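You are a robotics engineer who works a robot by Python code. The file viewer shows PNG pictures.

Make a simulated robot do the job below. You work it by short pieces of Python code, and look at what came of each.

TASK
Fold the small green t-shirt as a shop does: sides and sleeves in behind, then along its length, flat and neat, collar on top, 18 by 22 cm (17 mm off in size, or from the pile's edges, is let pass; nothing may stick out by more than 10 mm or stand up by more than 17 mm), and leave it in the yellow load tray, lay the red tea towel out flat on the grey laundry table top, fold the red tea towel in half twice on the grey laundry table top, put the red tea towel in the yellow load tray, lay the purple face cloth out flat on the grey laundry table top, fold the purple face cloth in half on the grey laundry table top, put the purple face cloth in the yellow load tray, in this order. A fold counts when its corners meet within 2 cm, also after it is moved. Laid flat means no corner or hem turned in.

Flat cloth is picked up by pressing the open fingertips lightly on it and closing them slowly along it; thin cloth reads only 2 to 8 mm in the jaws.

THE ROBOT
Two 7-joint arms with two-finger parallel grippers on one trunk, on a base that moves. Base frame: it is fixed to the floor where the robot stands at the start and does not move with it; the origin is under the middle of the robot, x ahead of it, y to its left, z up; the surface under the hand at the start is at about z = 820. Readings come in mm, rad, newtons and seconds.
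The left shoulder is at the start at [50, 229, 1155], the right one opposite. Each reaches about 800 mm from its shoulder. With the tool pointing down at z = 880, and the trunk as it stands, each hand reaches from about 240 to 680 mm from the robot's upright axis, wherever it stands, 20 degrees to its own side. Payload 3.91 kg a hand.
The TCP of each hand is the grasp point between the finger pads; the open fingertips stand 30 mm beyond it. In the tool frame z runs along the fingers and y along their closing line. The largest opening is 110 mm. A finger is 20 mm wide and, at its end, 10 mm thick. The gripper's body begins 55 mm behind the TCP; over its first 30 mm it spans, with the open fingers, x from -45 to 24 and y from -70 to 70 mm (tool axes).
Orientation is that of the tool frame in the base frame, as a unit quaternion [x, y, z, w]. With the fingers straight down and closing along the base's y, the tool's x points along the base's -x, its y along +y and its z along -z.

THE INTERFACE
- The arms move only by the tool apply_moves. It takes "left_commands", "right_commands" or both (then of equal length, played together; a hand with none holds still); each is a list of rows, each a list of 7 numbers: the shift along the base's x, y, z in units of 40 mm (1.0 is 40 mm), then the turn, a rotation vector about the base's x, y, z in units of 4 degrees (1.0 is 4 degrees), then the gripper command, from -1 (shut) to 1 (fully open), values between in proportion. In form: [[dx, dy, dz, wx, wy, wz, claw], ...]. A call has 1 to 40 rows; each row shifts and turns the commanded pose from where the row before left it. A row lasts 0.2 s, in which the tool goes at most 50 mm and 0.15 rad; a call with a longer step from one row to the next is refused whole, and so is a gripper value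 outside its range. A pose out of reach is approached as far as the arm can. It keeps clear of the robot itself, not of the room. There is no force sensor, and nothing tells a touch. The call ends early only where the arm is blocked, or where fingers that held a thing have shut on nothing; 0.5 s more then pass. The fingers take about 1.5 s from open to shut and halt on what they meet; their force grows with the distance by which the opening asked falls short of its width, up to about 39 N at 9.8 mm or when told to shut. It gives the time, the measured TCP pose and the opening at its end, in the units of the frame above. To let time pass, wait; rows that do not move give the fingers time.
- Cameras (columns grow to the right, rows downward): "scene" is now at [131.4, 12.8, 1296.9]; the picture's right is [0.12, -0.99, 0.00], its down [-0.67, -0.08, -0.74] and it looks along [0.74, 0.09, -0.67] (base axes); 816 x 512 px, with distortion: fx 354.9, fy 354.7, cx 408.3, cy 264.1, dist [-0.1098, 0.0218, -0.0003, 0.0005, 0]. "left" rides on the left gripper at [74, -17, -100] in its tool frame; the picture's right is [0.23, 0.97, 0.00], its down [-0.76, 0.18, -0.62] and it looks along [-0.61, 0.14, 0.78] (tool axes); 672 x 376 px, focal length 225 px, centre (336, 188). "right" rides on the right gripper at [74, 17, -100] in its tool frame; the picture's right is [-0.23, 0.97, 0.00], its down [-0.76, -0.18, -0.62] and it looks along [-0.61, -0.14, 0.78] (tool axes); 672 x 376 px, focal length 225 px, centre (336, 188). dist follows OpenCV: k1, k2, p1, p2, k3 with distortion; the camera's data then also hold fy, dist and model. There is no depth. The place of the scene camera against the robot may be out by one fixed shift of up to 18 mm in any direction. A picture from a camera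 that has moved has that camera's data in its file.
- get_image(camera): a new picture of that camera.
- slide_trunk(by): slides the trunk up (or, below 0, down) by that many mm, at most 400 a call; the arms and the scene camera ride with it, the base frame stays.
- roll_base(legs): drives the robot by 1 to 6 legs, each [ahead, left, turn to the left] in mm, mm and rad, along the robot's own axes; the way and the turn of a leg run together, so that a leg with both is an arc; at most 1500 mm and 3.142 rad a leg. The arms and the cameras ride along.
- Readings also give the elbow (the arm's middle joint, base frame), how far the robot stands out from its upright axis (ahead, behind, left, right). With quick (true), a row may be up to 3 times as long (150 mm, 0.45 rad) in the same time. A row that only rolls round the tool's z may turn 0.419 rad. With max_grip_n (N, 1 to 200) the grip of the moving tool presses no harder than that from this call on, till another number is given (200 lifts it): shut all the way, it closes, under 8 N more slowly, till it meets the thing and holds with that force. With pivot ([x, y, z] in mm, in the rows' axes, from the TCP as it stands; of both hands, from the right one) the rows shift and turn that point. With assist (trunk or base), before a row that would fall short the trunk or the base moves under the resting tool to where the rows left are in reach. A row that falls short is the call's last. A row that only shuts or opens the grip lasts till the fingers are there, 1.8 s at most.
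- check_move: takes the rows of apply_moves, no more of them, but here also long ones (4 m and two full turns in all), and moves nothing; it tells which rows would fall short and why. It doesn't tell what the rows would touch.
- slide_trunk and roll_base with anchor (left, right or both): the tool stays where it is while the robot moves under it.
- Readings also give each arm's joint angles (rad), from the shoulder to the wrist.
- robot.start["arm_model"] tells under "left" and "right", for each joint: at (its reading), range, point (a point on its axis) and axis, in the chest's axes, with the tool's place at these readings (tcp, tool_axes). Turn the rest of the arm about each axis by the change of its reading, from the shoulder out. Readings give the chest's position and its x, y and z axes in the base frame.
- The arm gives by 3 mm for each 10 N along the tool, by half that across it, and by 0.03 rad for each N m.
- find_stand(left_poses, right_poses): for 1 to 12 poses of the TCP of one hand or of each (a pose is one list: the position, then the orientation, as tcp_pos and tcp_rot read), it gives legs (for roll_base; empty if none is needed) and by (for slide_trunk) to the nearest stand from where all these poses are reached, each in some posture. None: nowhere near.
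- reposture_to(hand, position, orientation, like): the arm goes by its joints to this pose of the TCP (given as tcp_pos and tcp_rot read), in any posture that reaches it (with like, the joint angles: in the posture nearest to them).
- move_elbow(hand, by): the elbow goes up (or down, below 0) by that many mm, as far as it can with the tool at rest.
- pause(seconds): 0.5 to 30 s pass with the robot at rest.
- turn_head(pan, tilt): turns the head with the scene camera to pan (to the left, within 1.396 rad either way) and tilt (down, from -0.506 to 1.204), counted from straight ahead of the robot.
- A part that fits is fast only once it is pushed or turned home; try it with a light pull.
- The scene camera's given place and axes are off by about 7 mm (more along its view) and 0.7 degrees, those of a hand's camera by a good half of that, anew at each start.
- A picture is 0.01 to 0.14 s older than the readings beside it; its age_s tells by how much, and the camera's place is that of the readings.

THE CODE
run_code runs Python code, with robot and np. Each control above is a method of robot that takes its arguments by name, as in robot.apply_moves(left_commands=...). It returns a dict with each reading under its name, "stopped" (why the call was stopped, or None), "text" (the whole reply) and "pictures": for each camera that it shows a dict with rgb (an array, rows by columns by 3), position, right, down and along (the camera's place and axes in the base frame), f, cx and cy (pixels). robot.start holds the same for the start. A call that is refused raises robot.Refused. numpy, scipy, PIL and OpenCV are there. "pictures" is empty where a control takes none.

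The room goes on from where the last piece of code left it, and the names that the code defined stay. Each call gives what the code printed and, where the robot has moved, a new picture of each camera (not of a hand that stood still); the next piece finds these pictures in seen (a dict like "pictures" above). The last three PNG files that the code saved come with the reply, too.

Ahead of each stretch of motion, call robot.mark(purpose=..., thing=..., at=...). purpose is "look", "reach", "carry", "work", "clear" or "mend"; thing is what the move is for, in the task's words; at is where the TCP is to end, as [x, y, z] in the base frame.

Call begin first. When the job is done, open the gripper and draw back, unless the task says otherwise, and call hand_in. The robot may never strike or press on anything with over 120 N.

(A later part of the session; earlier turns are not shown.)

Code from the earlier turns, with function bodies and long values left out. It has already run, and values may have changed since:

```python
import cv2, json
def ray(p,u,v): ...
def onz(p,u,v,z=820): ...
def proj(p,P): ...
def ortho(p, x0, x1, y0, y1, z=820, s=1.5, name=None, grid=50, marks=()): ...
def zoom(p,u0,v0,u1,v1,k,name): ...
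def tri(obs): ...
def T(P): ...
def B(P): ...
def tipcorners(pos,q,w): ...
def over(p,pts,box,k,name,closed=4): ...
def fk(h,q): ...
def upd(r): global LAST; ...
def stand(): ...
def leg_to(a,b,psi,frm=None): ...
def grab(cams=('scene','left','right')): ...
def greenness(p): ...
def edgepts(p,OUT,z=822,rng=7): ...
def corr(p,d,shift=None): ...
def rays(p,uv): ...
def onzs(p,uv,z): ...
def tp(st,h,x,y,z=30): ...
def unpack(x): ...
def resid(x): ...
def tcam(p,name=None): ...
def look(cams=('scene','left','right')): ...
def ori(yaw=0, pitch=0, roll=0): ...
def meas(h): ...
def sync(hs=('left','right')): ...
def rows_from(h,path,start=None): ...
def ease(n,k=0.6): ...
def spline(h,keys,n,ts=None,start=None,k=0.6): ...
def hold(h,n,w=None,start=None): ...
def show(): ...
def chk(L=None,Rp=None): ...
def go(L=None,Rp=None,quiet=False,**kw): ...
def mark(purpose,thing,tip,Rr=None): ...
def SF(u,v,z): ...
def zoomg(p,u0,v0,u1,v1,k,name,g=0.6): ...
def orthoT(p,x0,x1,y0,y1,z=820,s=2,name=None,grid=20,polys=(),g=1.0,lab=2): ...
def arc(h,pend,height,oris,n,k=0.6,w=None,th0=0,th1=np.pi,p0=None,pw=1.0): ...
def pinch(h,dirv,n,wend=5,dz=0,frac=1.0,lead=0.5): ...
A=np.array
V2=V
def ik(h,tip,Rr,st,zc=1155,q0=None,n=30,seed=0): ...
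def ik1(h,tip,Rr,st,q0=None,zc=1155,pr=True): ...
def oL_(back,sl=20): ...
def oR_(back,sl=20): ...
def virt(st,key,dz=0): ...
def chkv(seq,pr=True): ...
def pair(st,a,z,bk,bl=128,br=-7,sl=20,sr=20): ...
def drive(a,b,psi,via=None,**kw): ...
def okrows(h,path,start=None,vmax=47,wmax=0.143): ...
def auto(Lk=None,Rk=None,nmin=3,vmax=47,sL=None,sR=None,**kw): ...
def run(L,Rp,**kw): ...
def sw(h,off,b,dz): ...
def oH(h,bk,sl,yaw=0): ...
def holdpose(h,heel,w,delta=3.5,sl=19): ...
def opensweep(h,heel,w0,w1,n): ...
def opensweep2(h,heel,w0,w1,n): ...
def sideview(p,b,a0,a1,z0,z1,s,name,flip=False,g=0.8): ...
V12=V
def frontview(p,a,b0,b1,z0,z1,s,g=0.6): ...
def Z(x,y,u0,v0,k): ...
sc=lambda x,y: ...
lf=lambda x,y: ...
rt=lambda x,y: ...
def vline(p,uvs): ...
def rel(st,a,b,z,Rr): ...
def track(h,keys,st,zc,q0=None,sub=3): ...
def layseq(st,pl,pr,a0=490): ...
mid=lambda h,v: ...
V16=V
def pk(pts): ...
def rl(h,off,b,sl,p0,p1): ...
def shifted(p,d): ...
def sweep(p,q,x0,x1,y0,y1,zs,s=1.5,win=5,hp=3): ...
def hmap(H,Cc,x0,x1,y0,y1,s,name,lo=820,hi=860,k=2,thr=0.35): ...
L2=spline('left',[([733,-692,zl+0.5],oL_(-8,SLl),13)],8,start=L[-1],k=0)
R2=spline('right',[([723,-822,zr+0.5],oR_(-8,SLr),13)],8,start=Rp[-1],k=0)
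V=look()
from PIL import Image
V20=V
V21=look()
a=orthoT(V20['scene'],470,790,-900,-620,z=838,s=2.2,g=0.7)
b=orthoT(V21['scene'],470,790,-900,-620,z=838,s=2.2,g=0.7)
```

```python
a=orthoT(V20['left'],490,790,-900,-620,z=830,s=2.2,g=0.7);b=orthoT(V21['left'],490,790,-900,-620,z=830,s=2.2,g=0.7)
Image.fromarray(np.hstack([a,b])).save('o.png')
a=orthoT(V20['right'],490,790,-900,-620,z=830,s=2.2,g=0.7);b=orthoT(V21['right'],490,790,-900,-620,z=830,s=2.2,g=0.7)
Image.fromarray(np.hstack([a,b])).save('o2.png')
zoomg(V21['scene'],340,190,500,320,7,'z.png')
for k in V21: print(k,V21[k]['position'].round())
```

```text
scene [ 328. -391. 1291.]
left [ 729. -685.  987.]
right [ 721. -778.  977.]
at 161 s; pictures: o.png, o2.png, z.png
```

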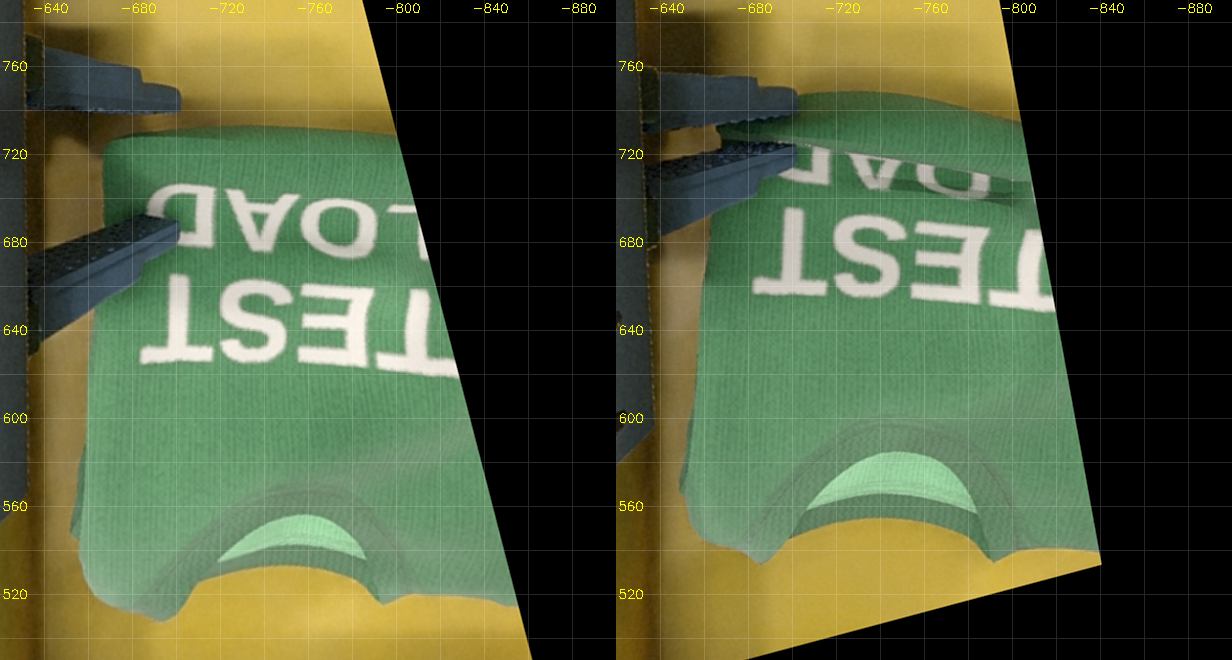

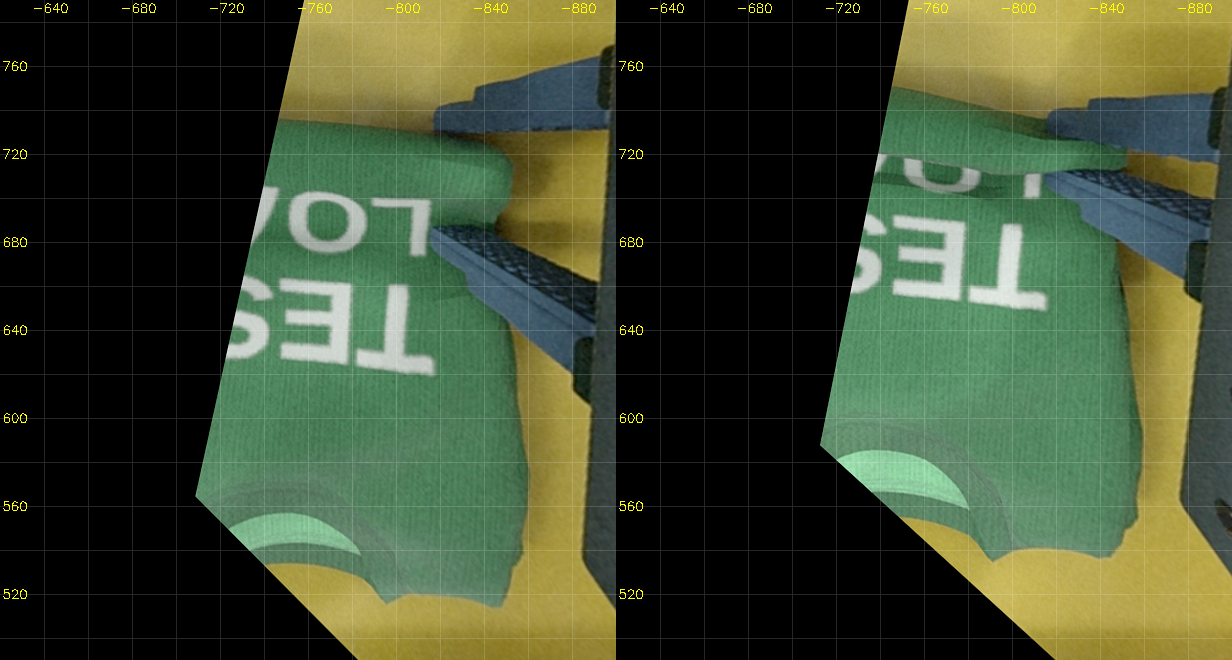

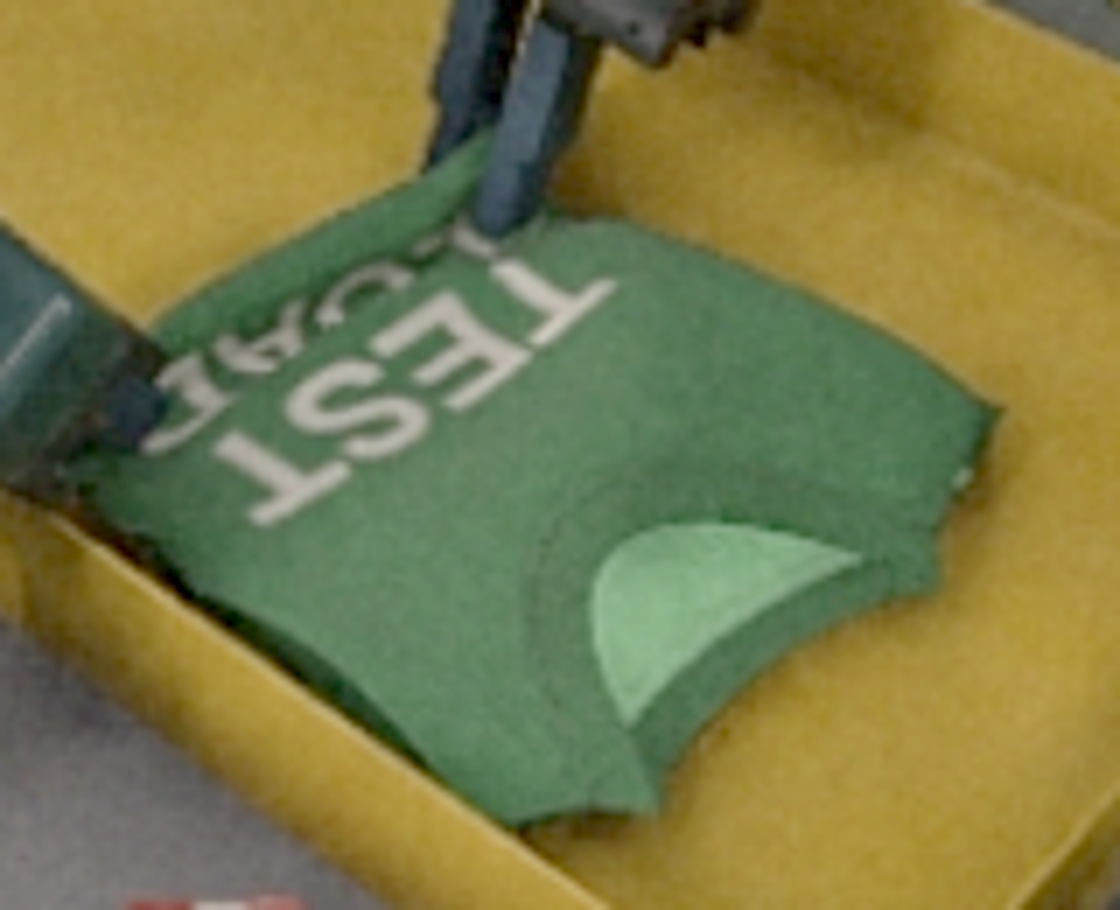

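```python
FL={'left':823.,'right':827.}
def fpose(h,n,f,sl):
    """n,f: (a,b,height of lowest finger corner over the floor) of near and far finger"""
    Pn=A([n[0],n[1],FL[h]+n[2]+10*np.sin(np.radians(sl))],float);Pf=A([f[0],f[1],FL[h]+f[2]+10*np.sin(np.radians(sl))],float)
    d=Pf-Pn;l=np.linalg.norm(d);yaw=np.degrees(np.arctan2(d[1],d[0]));bk=np.degrees(np.arcsin(-d[2]/l))
    return ((Pn+Pf)/2,oH(h,bk,sl,yaw),l-10)
# check the helper
p,Rr,w=fpose('left',(635,-692,13),(700,-692,8.5),35);print(p,w,Rr.apply([0,1,0])*(w+10))
p,Rr,w=fpose('right',(625,-822,13),(690,-822,8.5),12);print(p,w,Rr.apply([0,1,0])*(w+10))
kl=fpose('left',(635,-686,42),(700,-686,40),35);kr=fpose('right',(625,-824,42),(690,-824,40),12)
L,Rp=auto([(A([733,-688,850.]),oL_(-8,35),28),(A([727,-672,882.]),oL_(-6,35),36),(A([690,-676,886.]),oL_(-2,35),50),kl],
          [(A([723,-823,850.]),oR_(-8,12),28),(A([718,-829,882.]),oR_(-6,12),36),(A([680,-828,886.]),oR_(-2,12),50),kr],nmin=9)
print(len(L));chk(L,Rp)
```

```text
[ 667.5 -692.   839.5] 55.155583030159434 [-65.    0.    4.5]
[ 657.5 -822.   839.8] 55.155583030159434 [65.   0.  -4.5]
9
every row is in reach
at 162 s; pictures: scene
```

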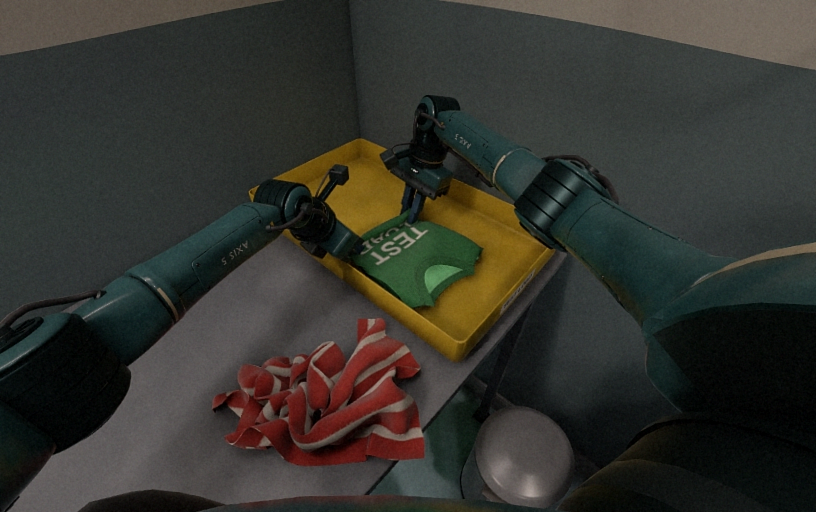

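```python
L0=[(A([736.5,-692,841.]),oL_(-9,35),22),(A([738,-691,846.]),oL_(-10,35),28)];R0=[(A([726.5,-822,841.5]),oR_(-8,12),22),(A([729,-822.5,846.]),oR_(-8,12),28)]
L,Rp=auto([(A([731,-674,880.]),oL_(-8,35),36),(A([690,-676,886.]),oL_(-2,35),50),kl],
          [(A([722,-829,880.]),oR_(-6,12),36),(A([680,-828,886.]),oR_(-2,12),50),kr],nmin=7,sL=L0[-1],sR=R0[-1])
mark('mend','small green t-shirt',kl[0],kl[1])
run(L0+L,R0+Rp)
V22=look()
a=orthoT(V22['left'],490,790,-900,-620,z=835,s=2.2,g=0.7);b=orthoT(V22['right'],490,790,-900,-620,z=835,s=2.2,g=0.7)
Image.fromarray(np.hstack([a,b])).save('o.png')
zoomg(V22['scene'],340,190,500,320,7,'z.png')
```

```text
every row is in reach
left tip [ 666.  -685.4  870.2] err [-1.5  0.6  0.5] rot err 0.3 w 55.2 elbow [ 615. -264. 1063.] q [1.24, -0.14, -1.41, 0.98, -1.84, 0.96, -0.15]
right tip [ 656.8 -823.5  869.4] err [-0.7  0.5 -0.7] rot err 0.3 w 53.5 elbow [ 378. -778. 1054.] q [1.1, 0.62, -0.76, 0.91, -1.99, 1.78, -1.79]
t 163.7 stand [240.965, -306.908, -0.344] chest z 1159.1
at 164 s; pictures: scene, right, left, o.png, z.png
```

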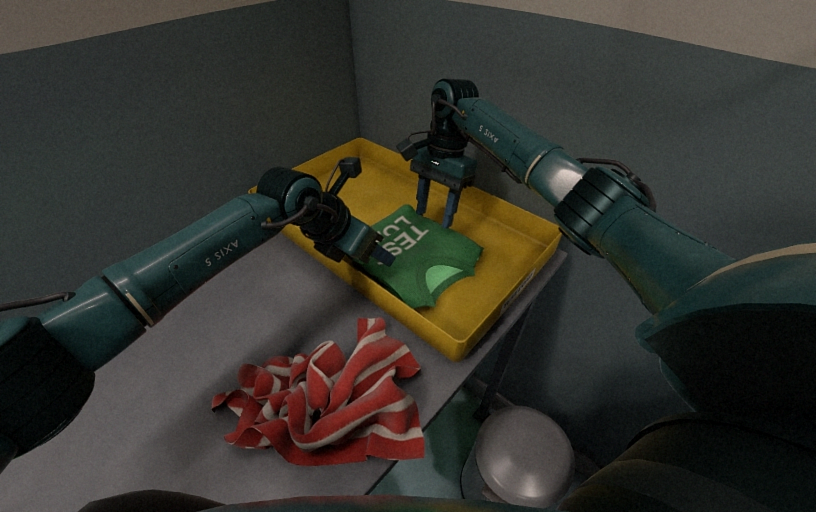

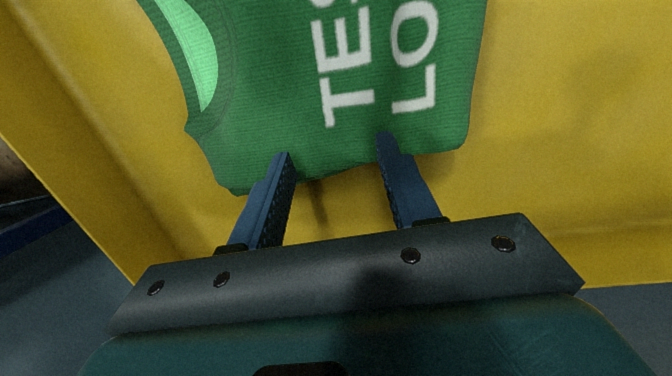

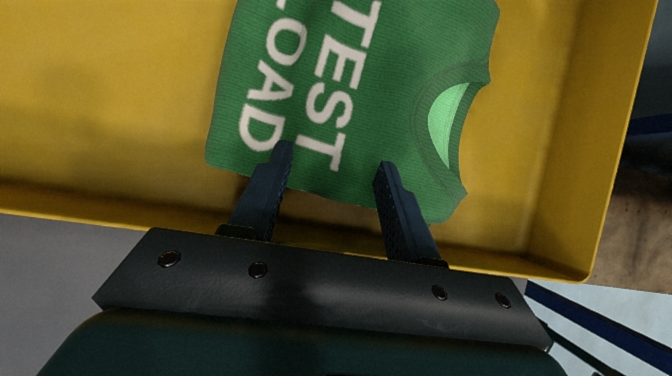

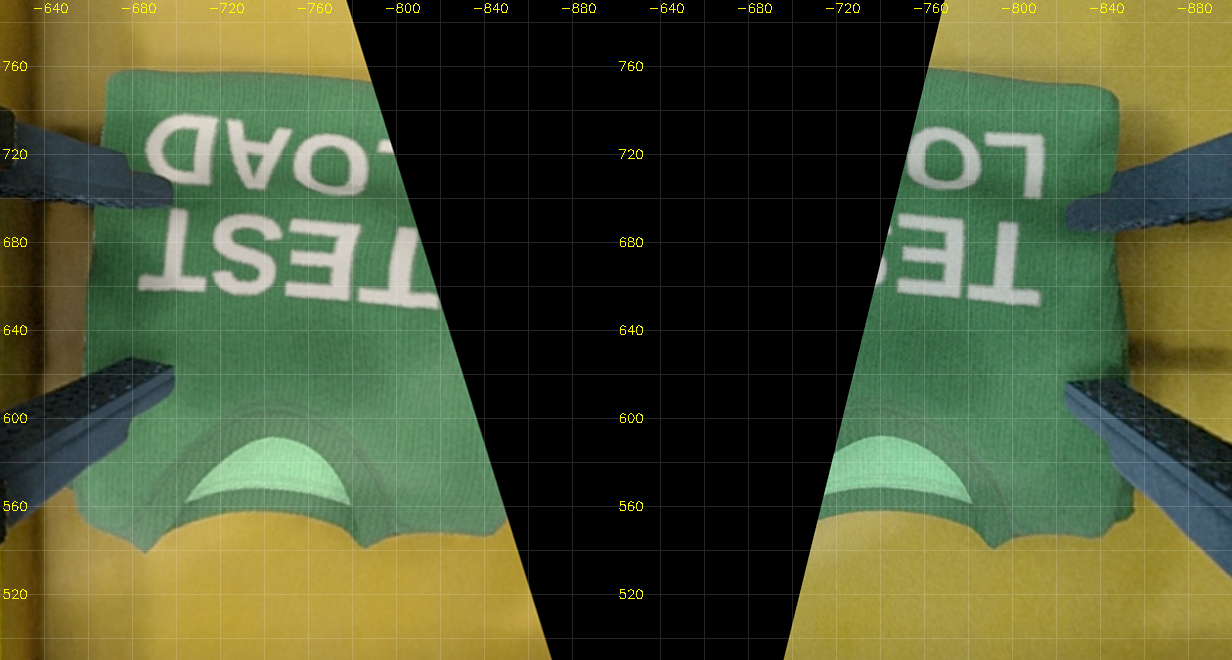

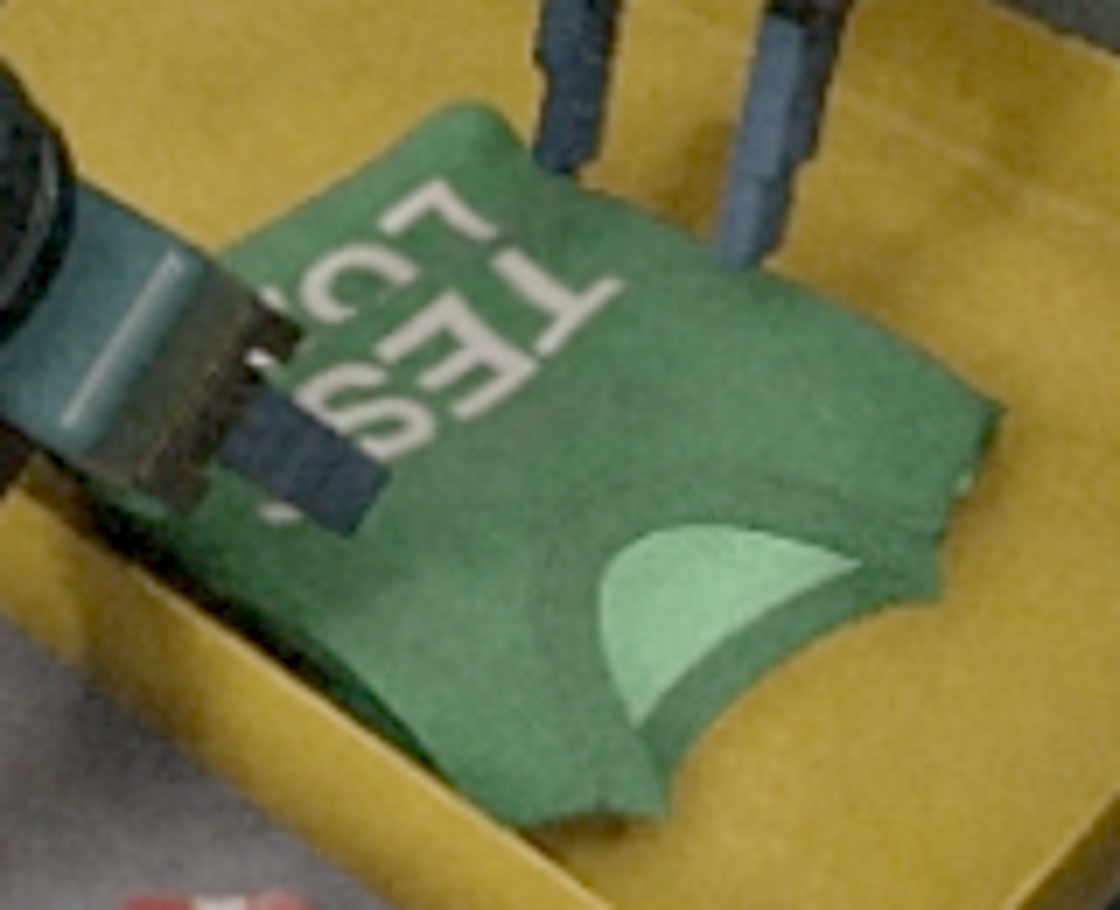

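```python
zoomg(V22['left'],380,0,520,240,6,'zl.png')
zoomg(V22['right'],140,0,340,220,6,'zr.png')
zoomg(V21['right'],0,0,220,260,5,'zr21.png')
```

```text
at 164 s; pictures: zl.png, zr.png, zr21.png
```

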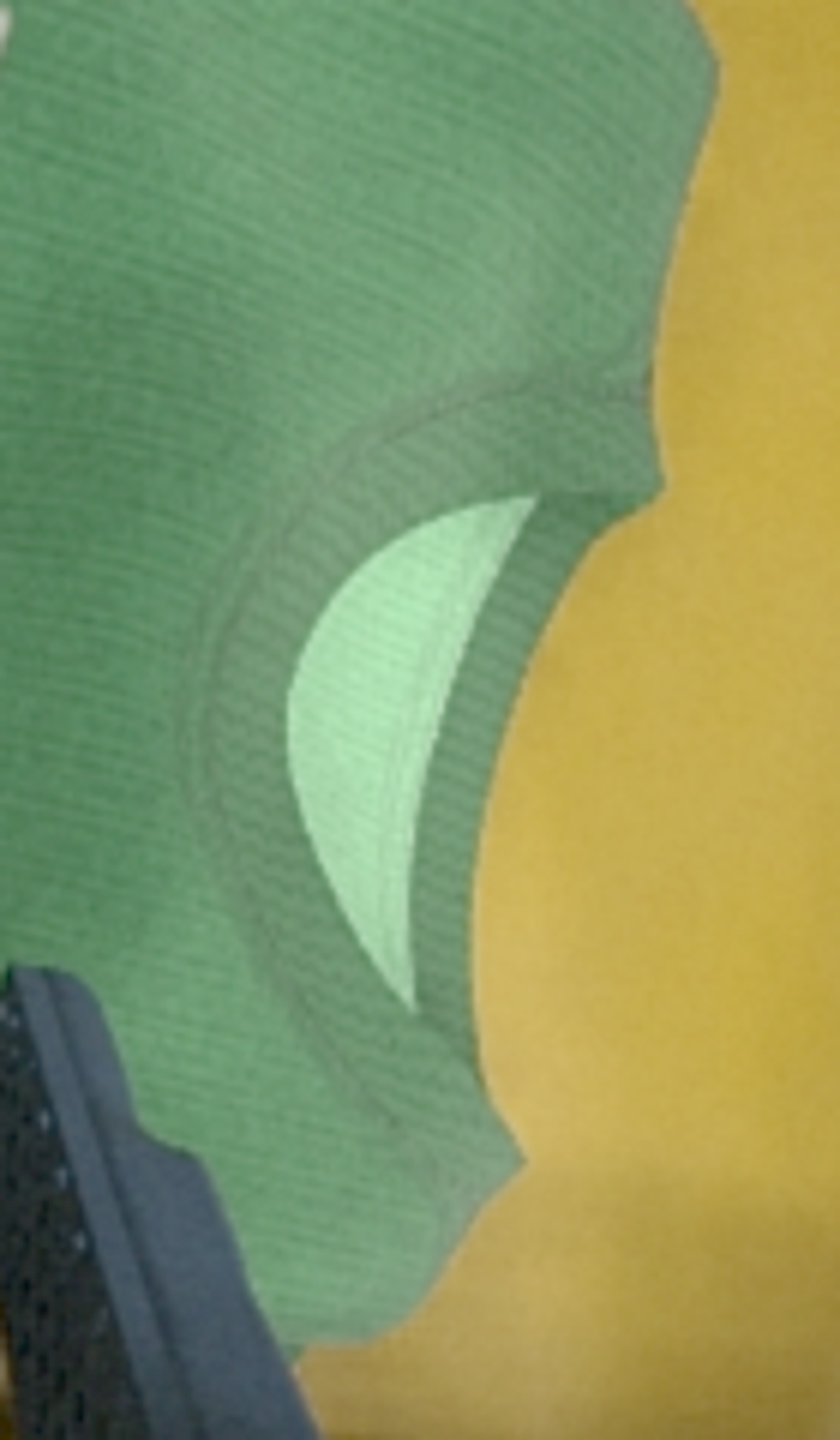

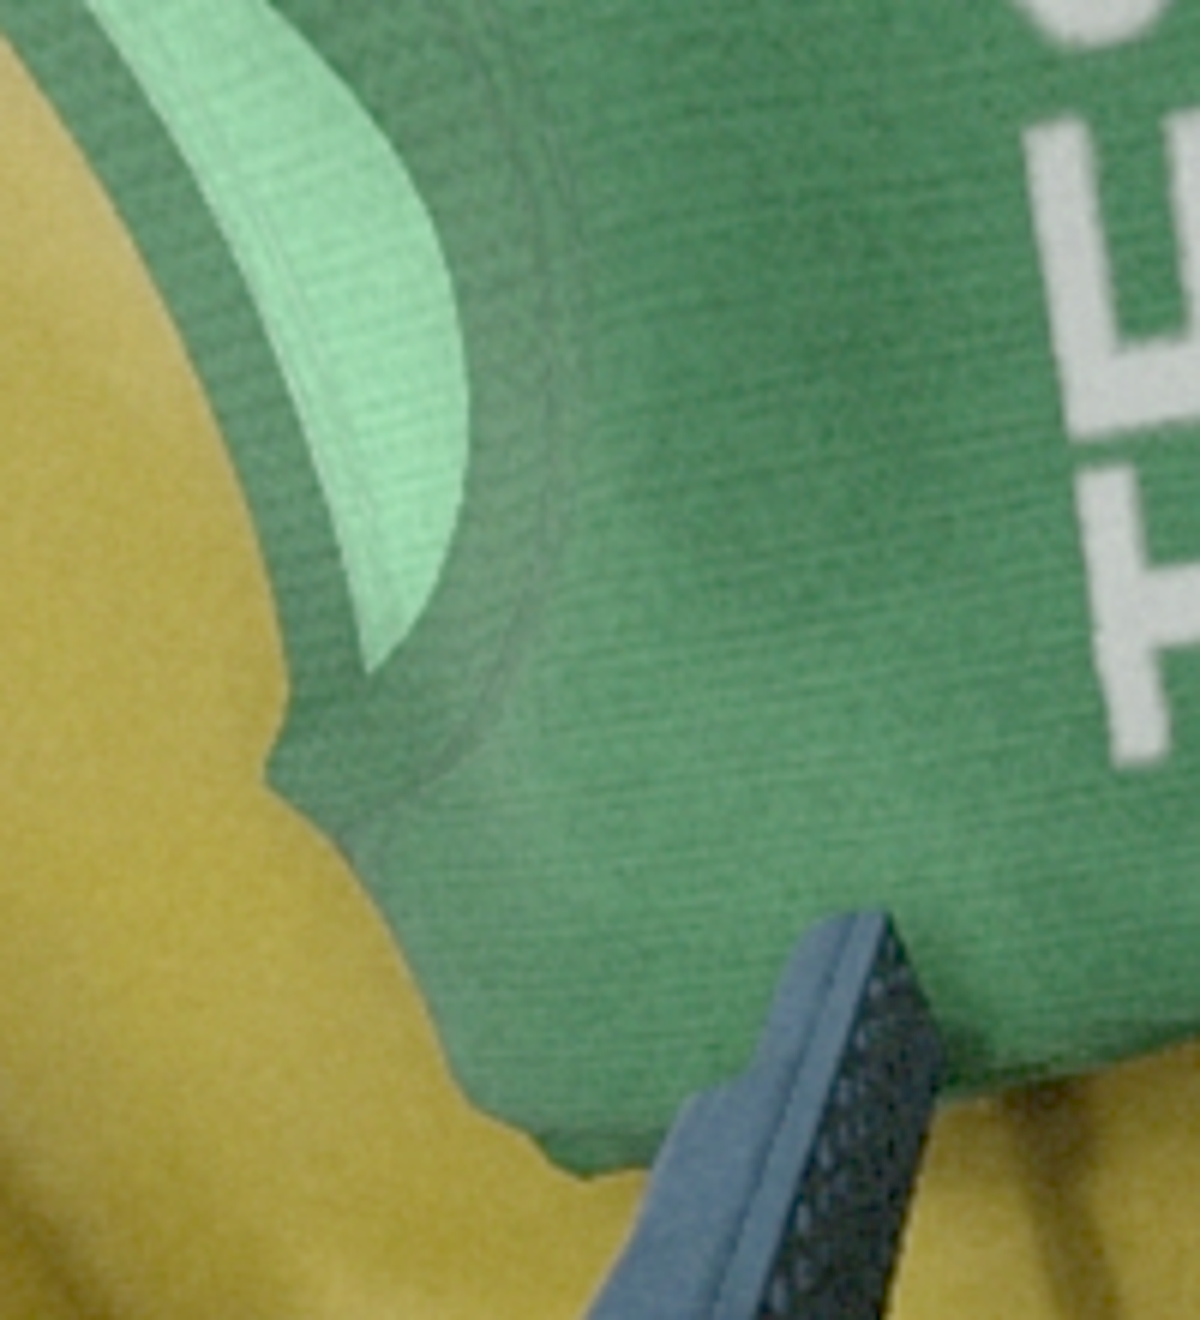

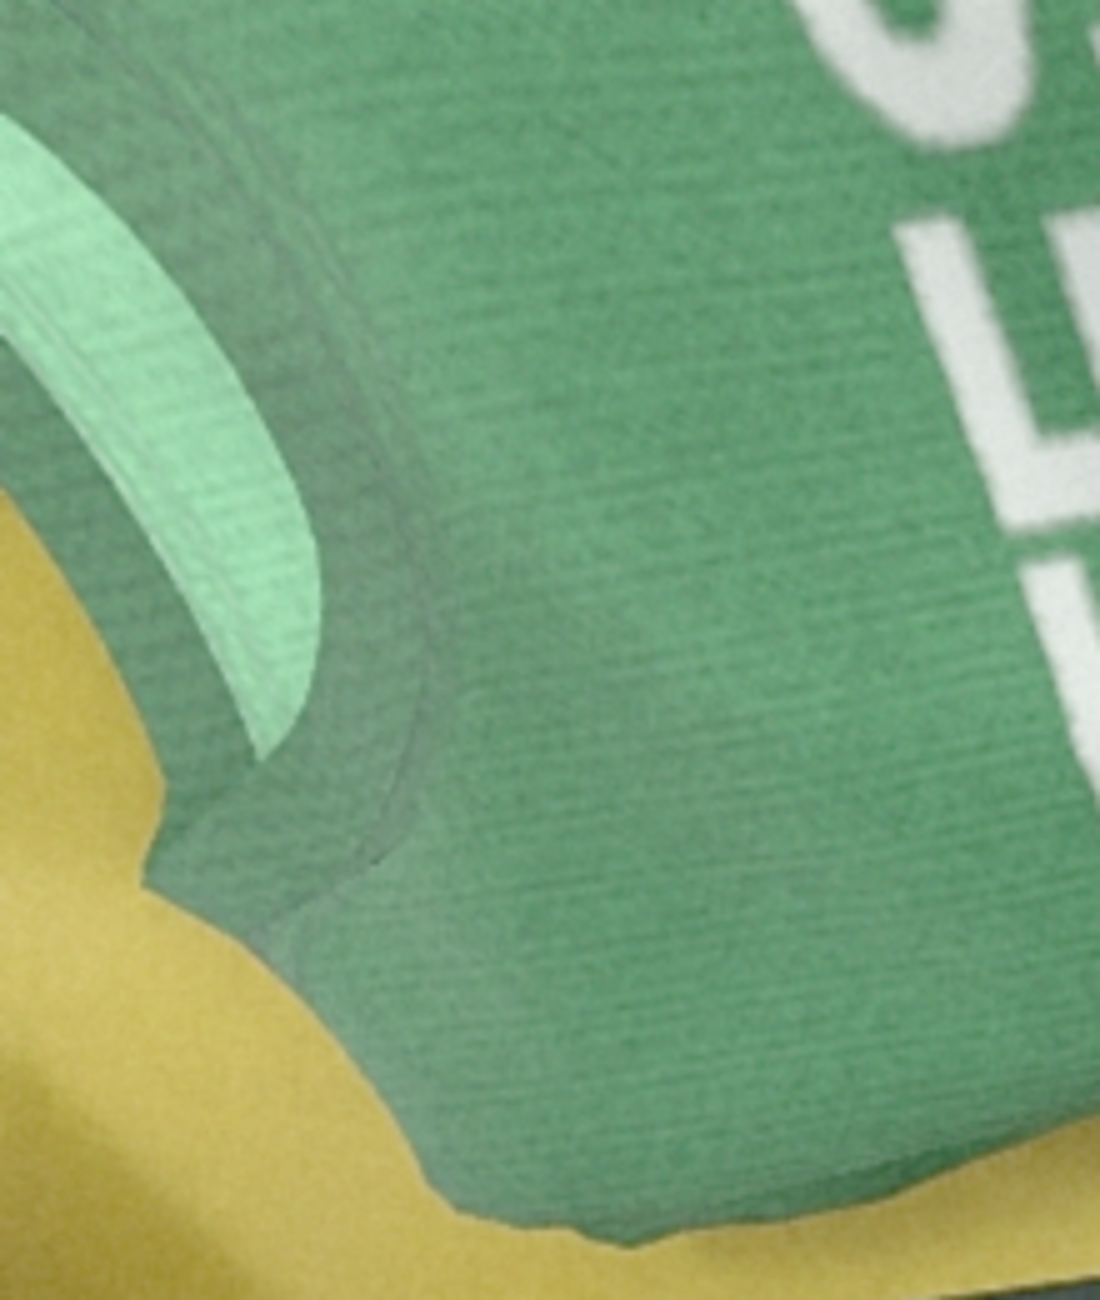

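```python
sl_,sr_,ss_=V22['left'],V22['right'],V22['scene']
zl=lambda x,y:(sl_,*Z(x,y,380,0,6));zr=lambda x,y:(sr_,*Z(x,y,140,0,6));zs=lambda x,y:(ss_,*Z(x,y,340,190,7));z21=lambda x,y:(V21['right'],*Z(x,y,0,0,5))
for nm,o in [('neckL',[zl(525,1162),zs(665,812)]),('neckR',[zl(664,488),zs(940,595)]),('neckR rr',[zr(264,775),z21(142,886)]),('neckR rs',[zr(264,775),zs(940,595)]),('neckR lr',[zr(264,775),zl(664,488)]),
             ('shR',[zl(719,68),zr(470,1103)]),('shR rr',[zr(470,1103),z21(455,1210)]),('hemR',[zr(588,1179),z21(630,1248)]),('hemR s',[zr(588,1179),zs(1003,405)]),('hemR2',[zr(535,1135),z21(570,1228)]),
             ('Tcorner',[zr(1115,768),zs(622,285)]),('frontneck',[zl(535,495),zr(370,672)])]:
    X,e=tri(o);print(nm,X.round(1),e)
for z in(823,826,830,835): print(z,'hemR',onz(*zr(588,1179),z).round(),onz(*zr(535,1135),z).round(),'hemL',onz(V21['left'],552,268,z).round(),'neckR',onz(*zr(264,775),z).round(),'neckL',onz(*zl(525,1162),z).round())
H,Cc=sweep(V22['left'],V22['scene'],530,770,-870,-640,np.arange(818,870,1.),s=1.5,win=6)
hmap(H,Cc,530,770,-870,-640,1.5,'h.png')
zoomg(V21['left'],480,180,640,290,7,'zl.png')
```

```text
neckL [ 535.4 -685.   829.7] [array([-1.1,  1. ]), array([ 0.7, -0.4])]
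neckR [ 531.2 -791.9  822.1] [array([-1. ,  1.2]), array([ 0.4, -0.5])]
neckR rr [ 541.1 -790.4  835. ] [array([0.1, 0.1]), array([-0.2, -0.2])]
neckR rs [ 531.  -790.8  822.2] [array([ 0.1, -0.4]), array([ 0.2, -0.1])]
neckR lr [ 533.8 -790.8  826.1] [array([-0.1,  0. ]), array([-0.1,  0. ])]
shR [ 551.8 -837.6  841.6] [array([ 0.5, -0.1]), array([ 0.4, -0.2])]
shR rr [ 551.3 -838.3  841.4] [array([0.3, 0.6]), array([-0.6, -0.7])]
hemR [ 554.7 -857.3  829.8] [array([-0.1, -0.2]), array([0.2, 0.2])]
hemR s [ 555.7 -856.2  829.6] [array([ 0.4, -1.5]), array([ 0.6, -0.5])]
hemR2 [ 551.1 -849.4  831.4] [array([0.7, 1.1]), array([-1.1, -1.3])]
Tcorner [ 653.4 -809.6  845.1] [array([ 0.9, -1.8]), array([ 0.7, -0.2])]
frontneck [ 558.5 -781.6  830.9] [array([-0.5, -0. ]), array([-0.5,  0.1])]
823 hemR [ 550. -861.  823.] [ 545. -851.  823.] hemL [ 561. -648.  823.] neckR [ 531. -791.  823.] neckL [ 529. -686.  823.]
826 hemR [ 552. -859.  826.] [ 547. -850.  826.] hemL [ 564. -648.  826.] neckR [ 534. -791.  826.] neckL [ 531. -686.  826.]
830 hemR [ 555. -857.  830.] [ 550. -849.  830.] hemL [ 568. -649.  830.] neckR [ 537. -791.  830.] neckL [ 535. -686.  830.]
835 hemR [ 558. -855.  835.] [ 554. -847.  835.] hemL [ 574. -650.  835.] neckR [ 541. -790.  835.] neckL [ 539. -686.  835.]
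at 164 s; pictures: h.png, zl.png
```

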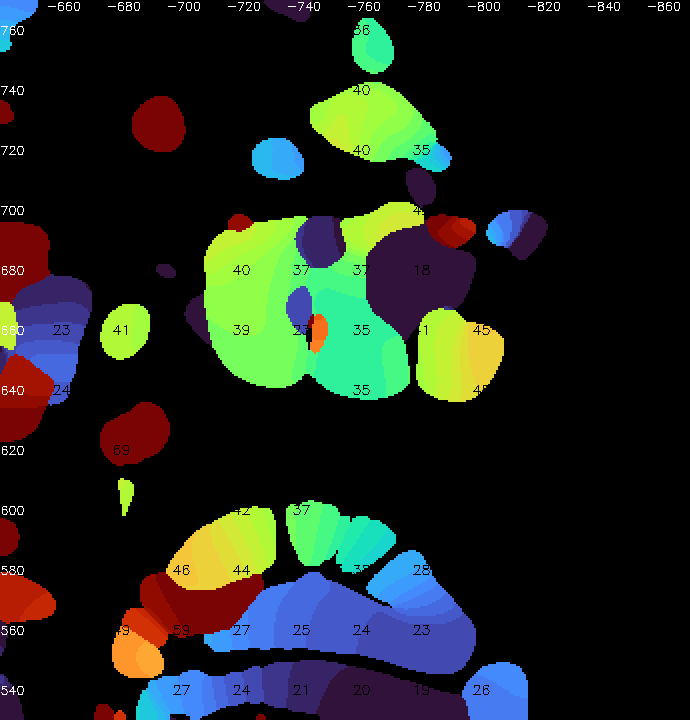

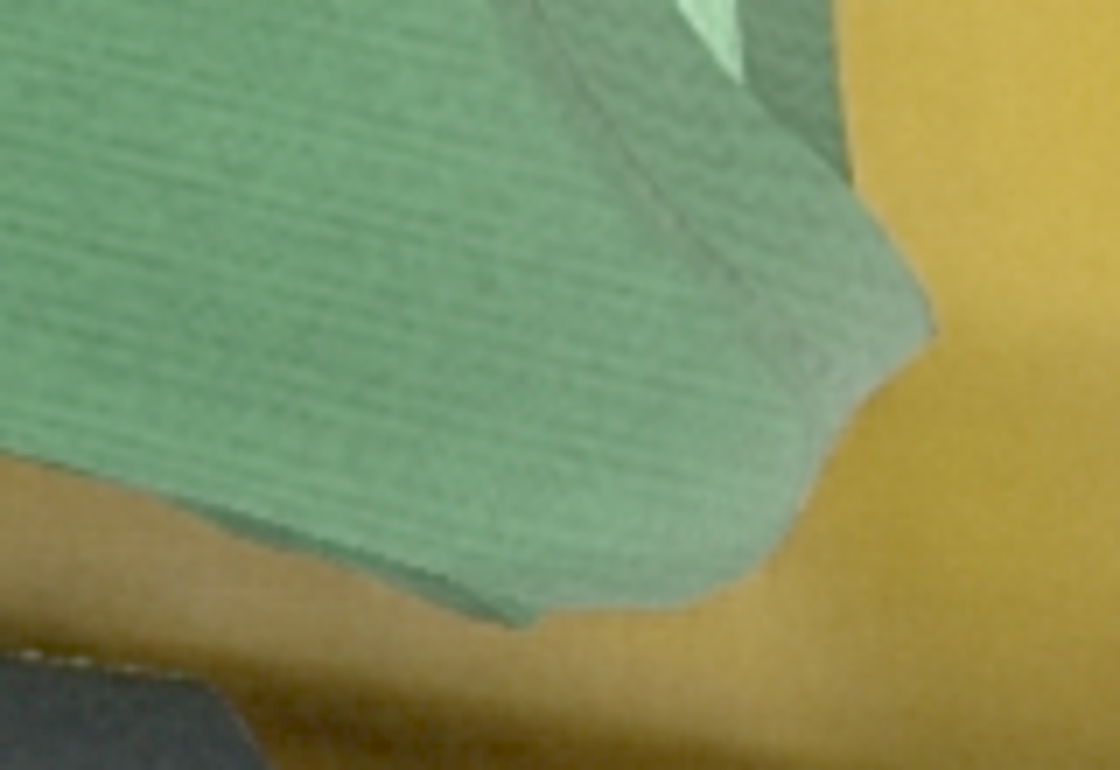

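```python
ims=[]
for i in range(0,20):
    v=globals().get(f'V{i}')
    if v is None: continue
    if 'scene' in v:
        im=v['scene']['rgb'];im=(255*(im/255.)**0.65).astype(np.uint8);im=cv2.resize(im,(408,256),interpolation=cv2.INTER_AREA);cv2.putText(im,f'V{i}',(5,20),0,0.7,(255,255,0),2);ims.append(im)
while len(ims)%4: ims.append(np.zeros_like(ims[0]))
Image.fromarray(np.vstack([np.hstack(ims[i:i+4]) for i in range(0,len(ims),4)])).save('all.png')
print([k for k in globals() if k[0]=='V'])
```

```text
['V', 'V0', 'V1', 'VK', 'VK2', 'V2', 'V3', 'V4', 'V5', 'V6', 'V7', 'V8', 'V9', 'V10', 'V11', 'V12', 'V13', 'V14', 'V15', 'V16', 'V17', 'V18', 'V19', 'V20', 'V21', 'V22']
at 164 s; pictures: all.png
```

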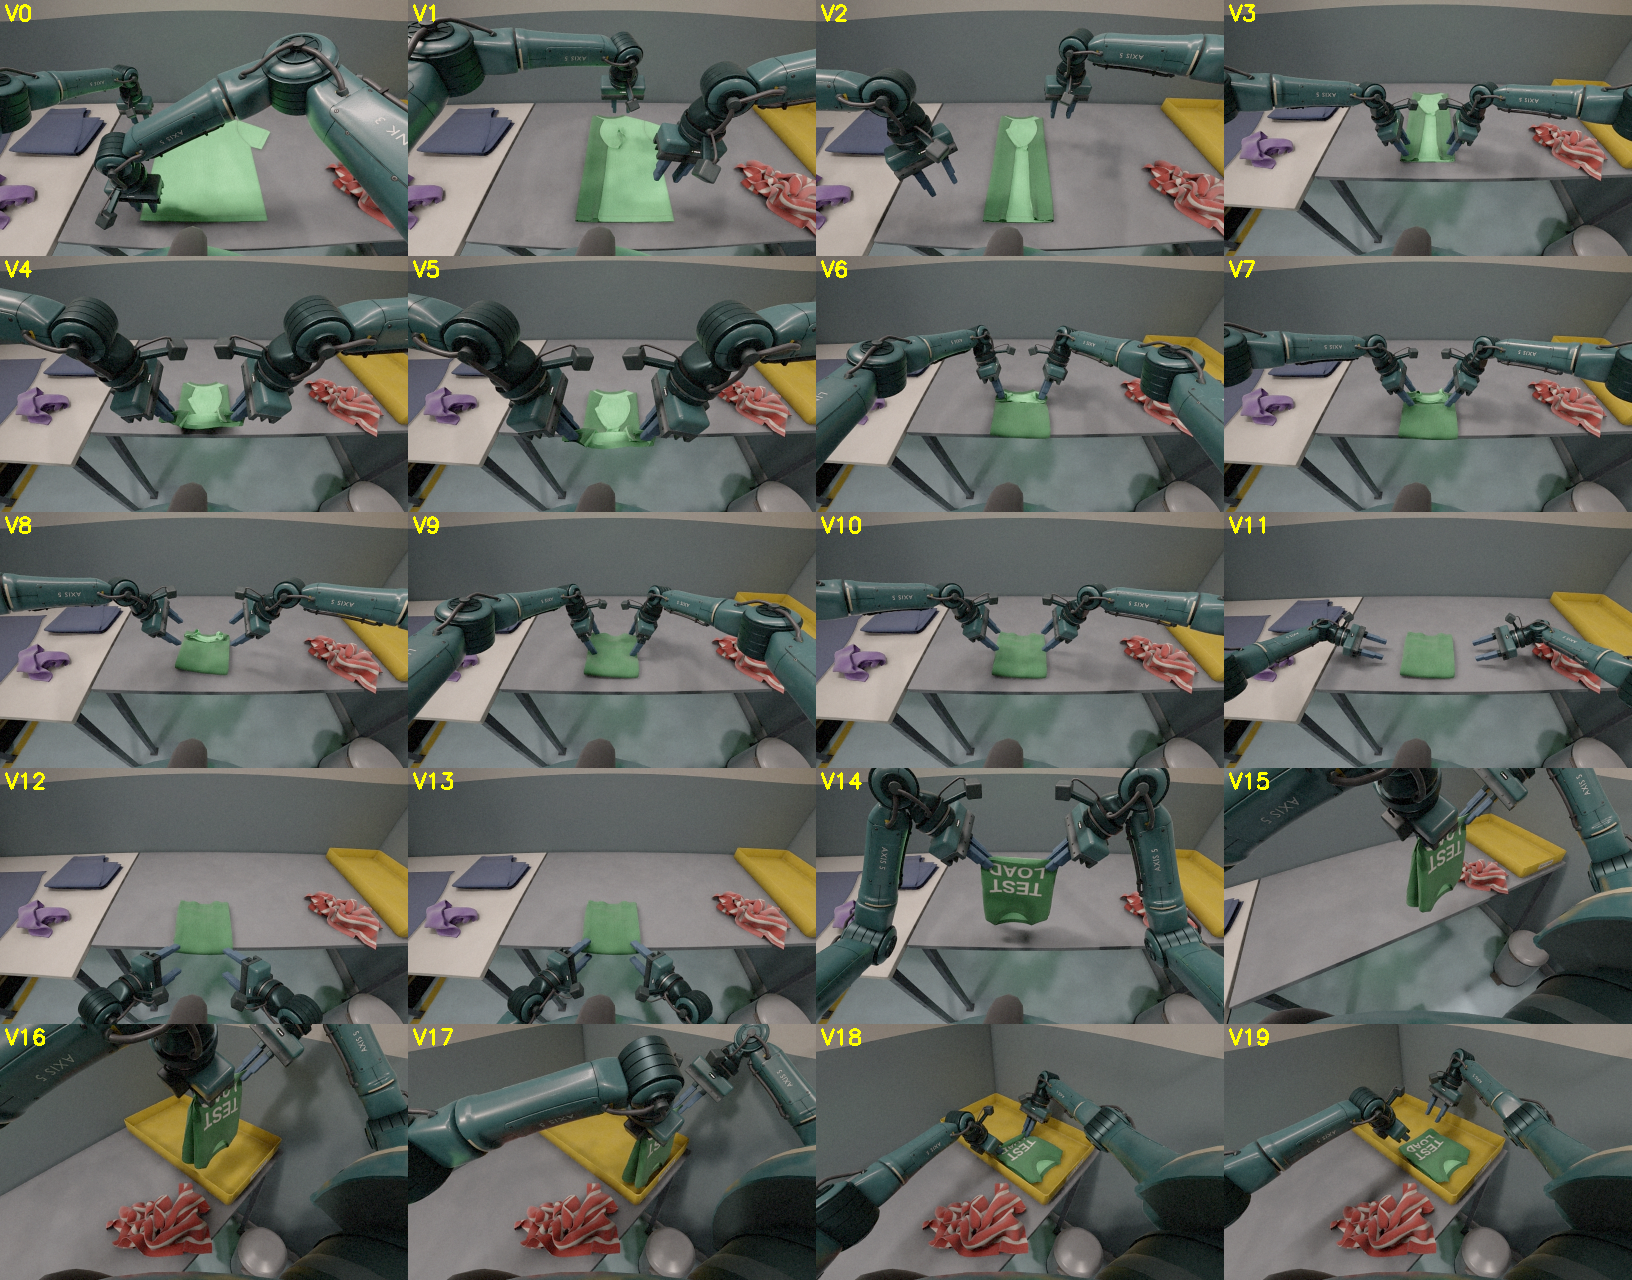

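```python
a=orthoT(V2['scene'],420,920,-60,220,z=826,s=1.8,g=0.7);b=orthoT(V12['scene'],360,860,-80,200,z=832,s=1.8,g=0.7);c=orthoT(V22['scene'],420,920,-890,-610,z=832,s=1.8,g=0.7)
Image.fromarray(np.hstack([a,b,c])).save('o.png')
zoomg(V16['scene'],340,130,520,310,5,'z.png')
```

```text
at 164 s; pictures: o.png, z.png
```

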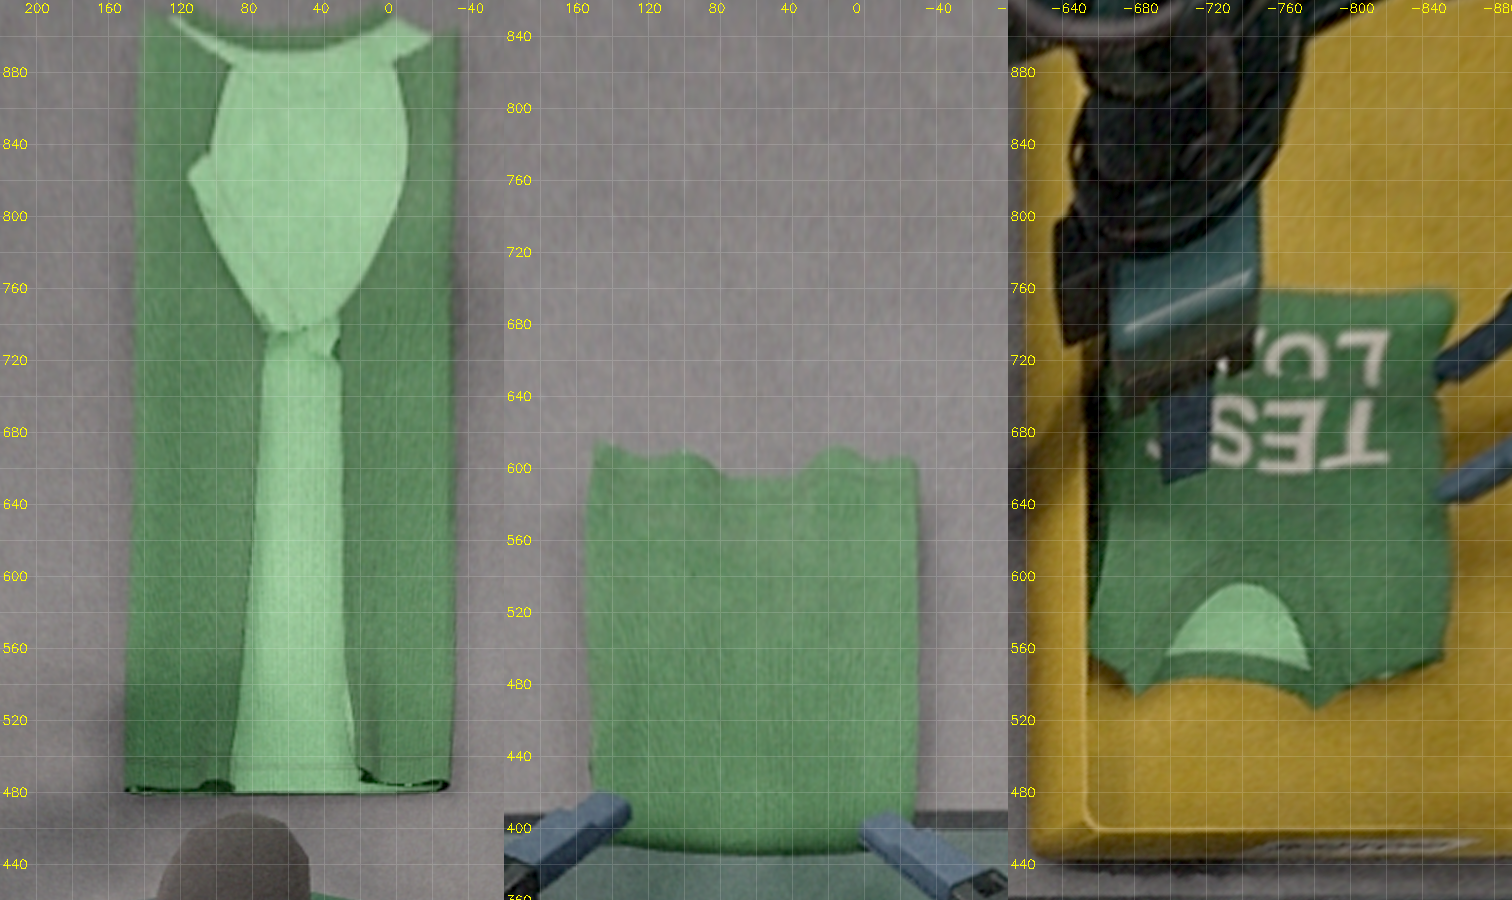

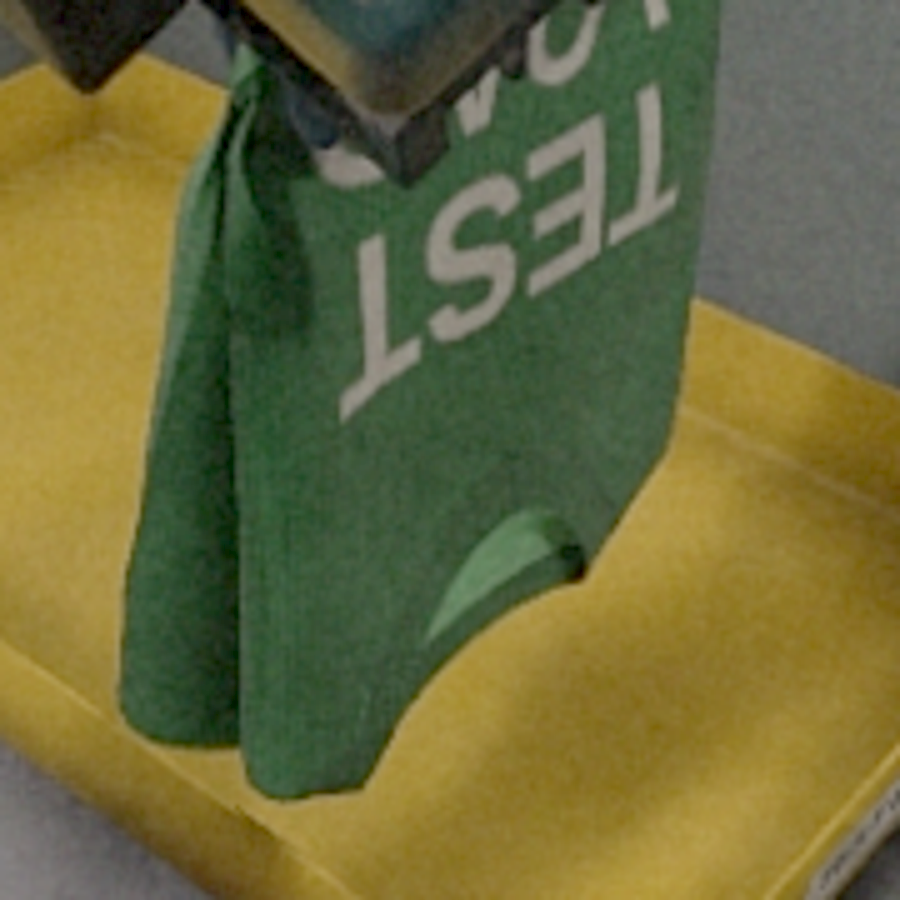

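```python
def fpath(h,keys,n,sl):
    """keys: list of (near,far) triples; linear, n rows"""
    K=np.array([np.r_[k[0],k[1]] for k in keys],float);t=np.linspace(0,1,len(keys));out=[]
    for s in np.arange(1,n+1)/n:
        v=[np.interp(s,t,K[:,i]) for i in range(6)];out.append(fpose(h,v[:3],v[3:],sl))
    return out
nl,fl_=(635,-692,13),(702,-692,9);nr,fr_=(628,-820,13),(693,-820,8.5)
kl=fpose('left',nl,fl_,35);kr=fpose('right',nr,fr_,12)
L,Rp=auto([kl],[kr],nmin=4)
mark('mend','small green t-shirt',kl[0],kl[1])
run(L,Rp)
V23=look()
nl2=(648,-692,13);nr2=(641,-820,13)
run(fpath('left',[(nl,fl_),(nl2,fl_)],3,35),fpath('right',[(nr,fr_),(nr2,fr_)],3,12))
V24=look()
def cmp2(Va,Vb,z=832,box=(510,790,-900,-620)):
    rows=[]
    for c in('left','right'):
        rows.append(np.hstack([orthoT(v[c],*box,z=z,s=2.2,g=0.7) for v in(Va,Vb)]))
    Image.fromarray(np.vstack(rows)).save('o.png')
cmp2(V23,V24)
zoomg(V24['scene'],340,190,500,320,7,'z.png')
```

```text
every row is in reach
left tip [ 667. -691.  840.] err [-1.5  1.   0.3] rot err 0.3 w 55.2 elbow [ 601. -276. 1050.] q [1.19, -0.19, -1.4, 0.85, -1.8, 0.91, -0.26]
right tip [ 660.2 -819.2  840.2] err [-0.3  0.8  0.4] rot err 0.3 w 53.5 elbow [ 390. -766. 1049.] q [1.1, 0.56, -0.8, 0.81, -2.01, 1.74, -1.82]
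t 165.0 stand [240.965, -306.908, -0.344] chest z 1159.2
every row is in reach
left tip [ 673.9 -691.3  840.1] err [-1.1  0.7  0.4] rot err 0.2 w 44.1 elbow [ 600. -279. 1051.] q [1.19, -0.2, -1.39, 0.81, -1.78, 0.92, -0.3]
right tip [ 666.2 -819.1  839.9] err [-0.8  0.9  0. ] rot err 0.1 w 42.4 elbow [ 404. -759. 1056.] q [1.14, 0.52, -0.82, 0.71, -2.03, 1.74, -1.85]
t 167.8 stand [240.965, -306.908, -0.344] chest z 1159.1
at 169 s; pictures: scene, right, left, o.png, z.png
```

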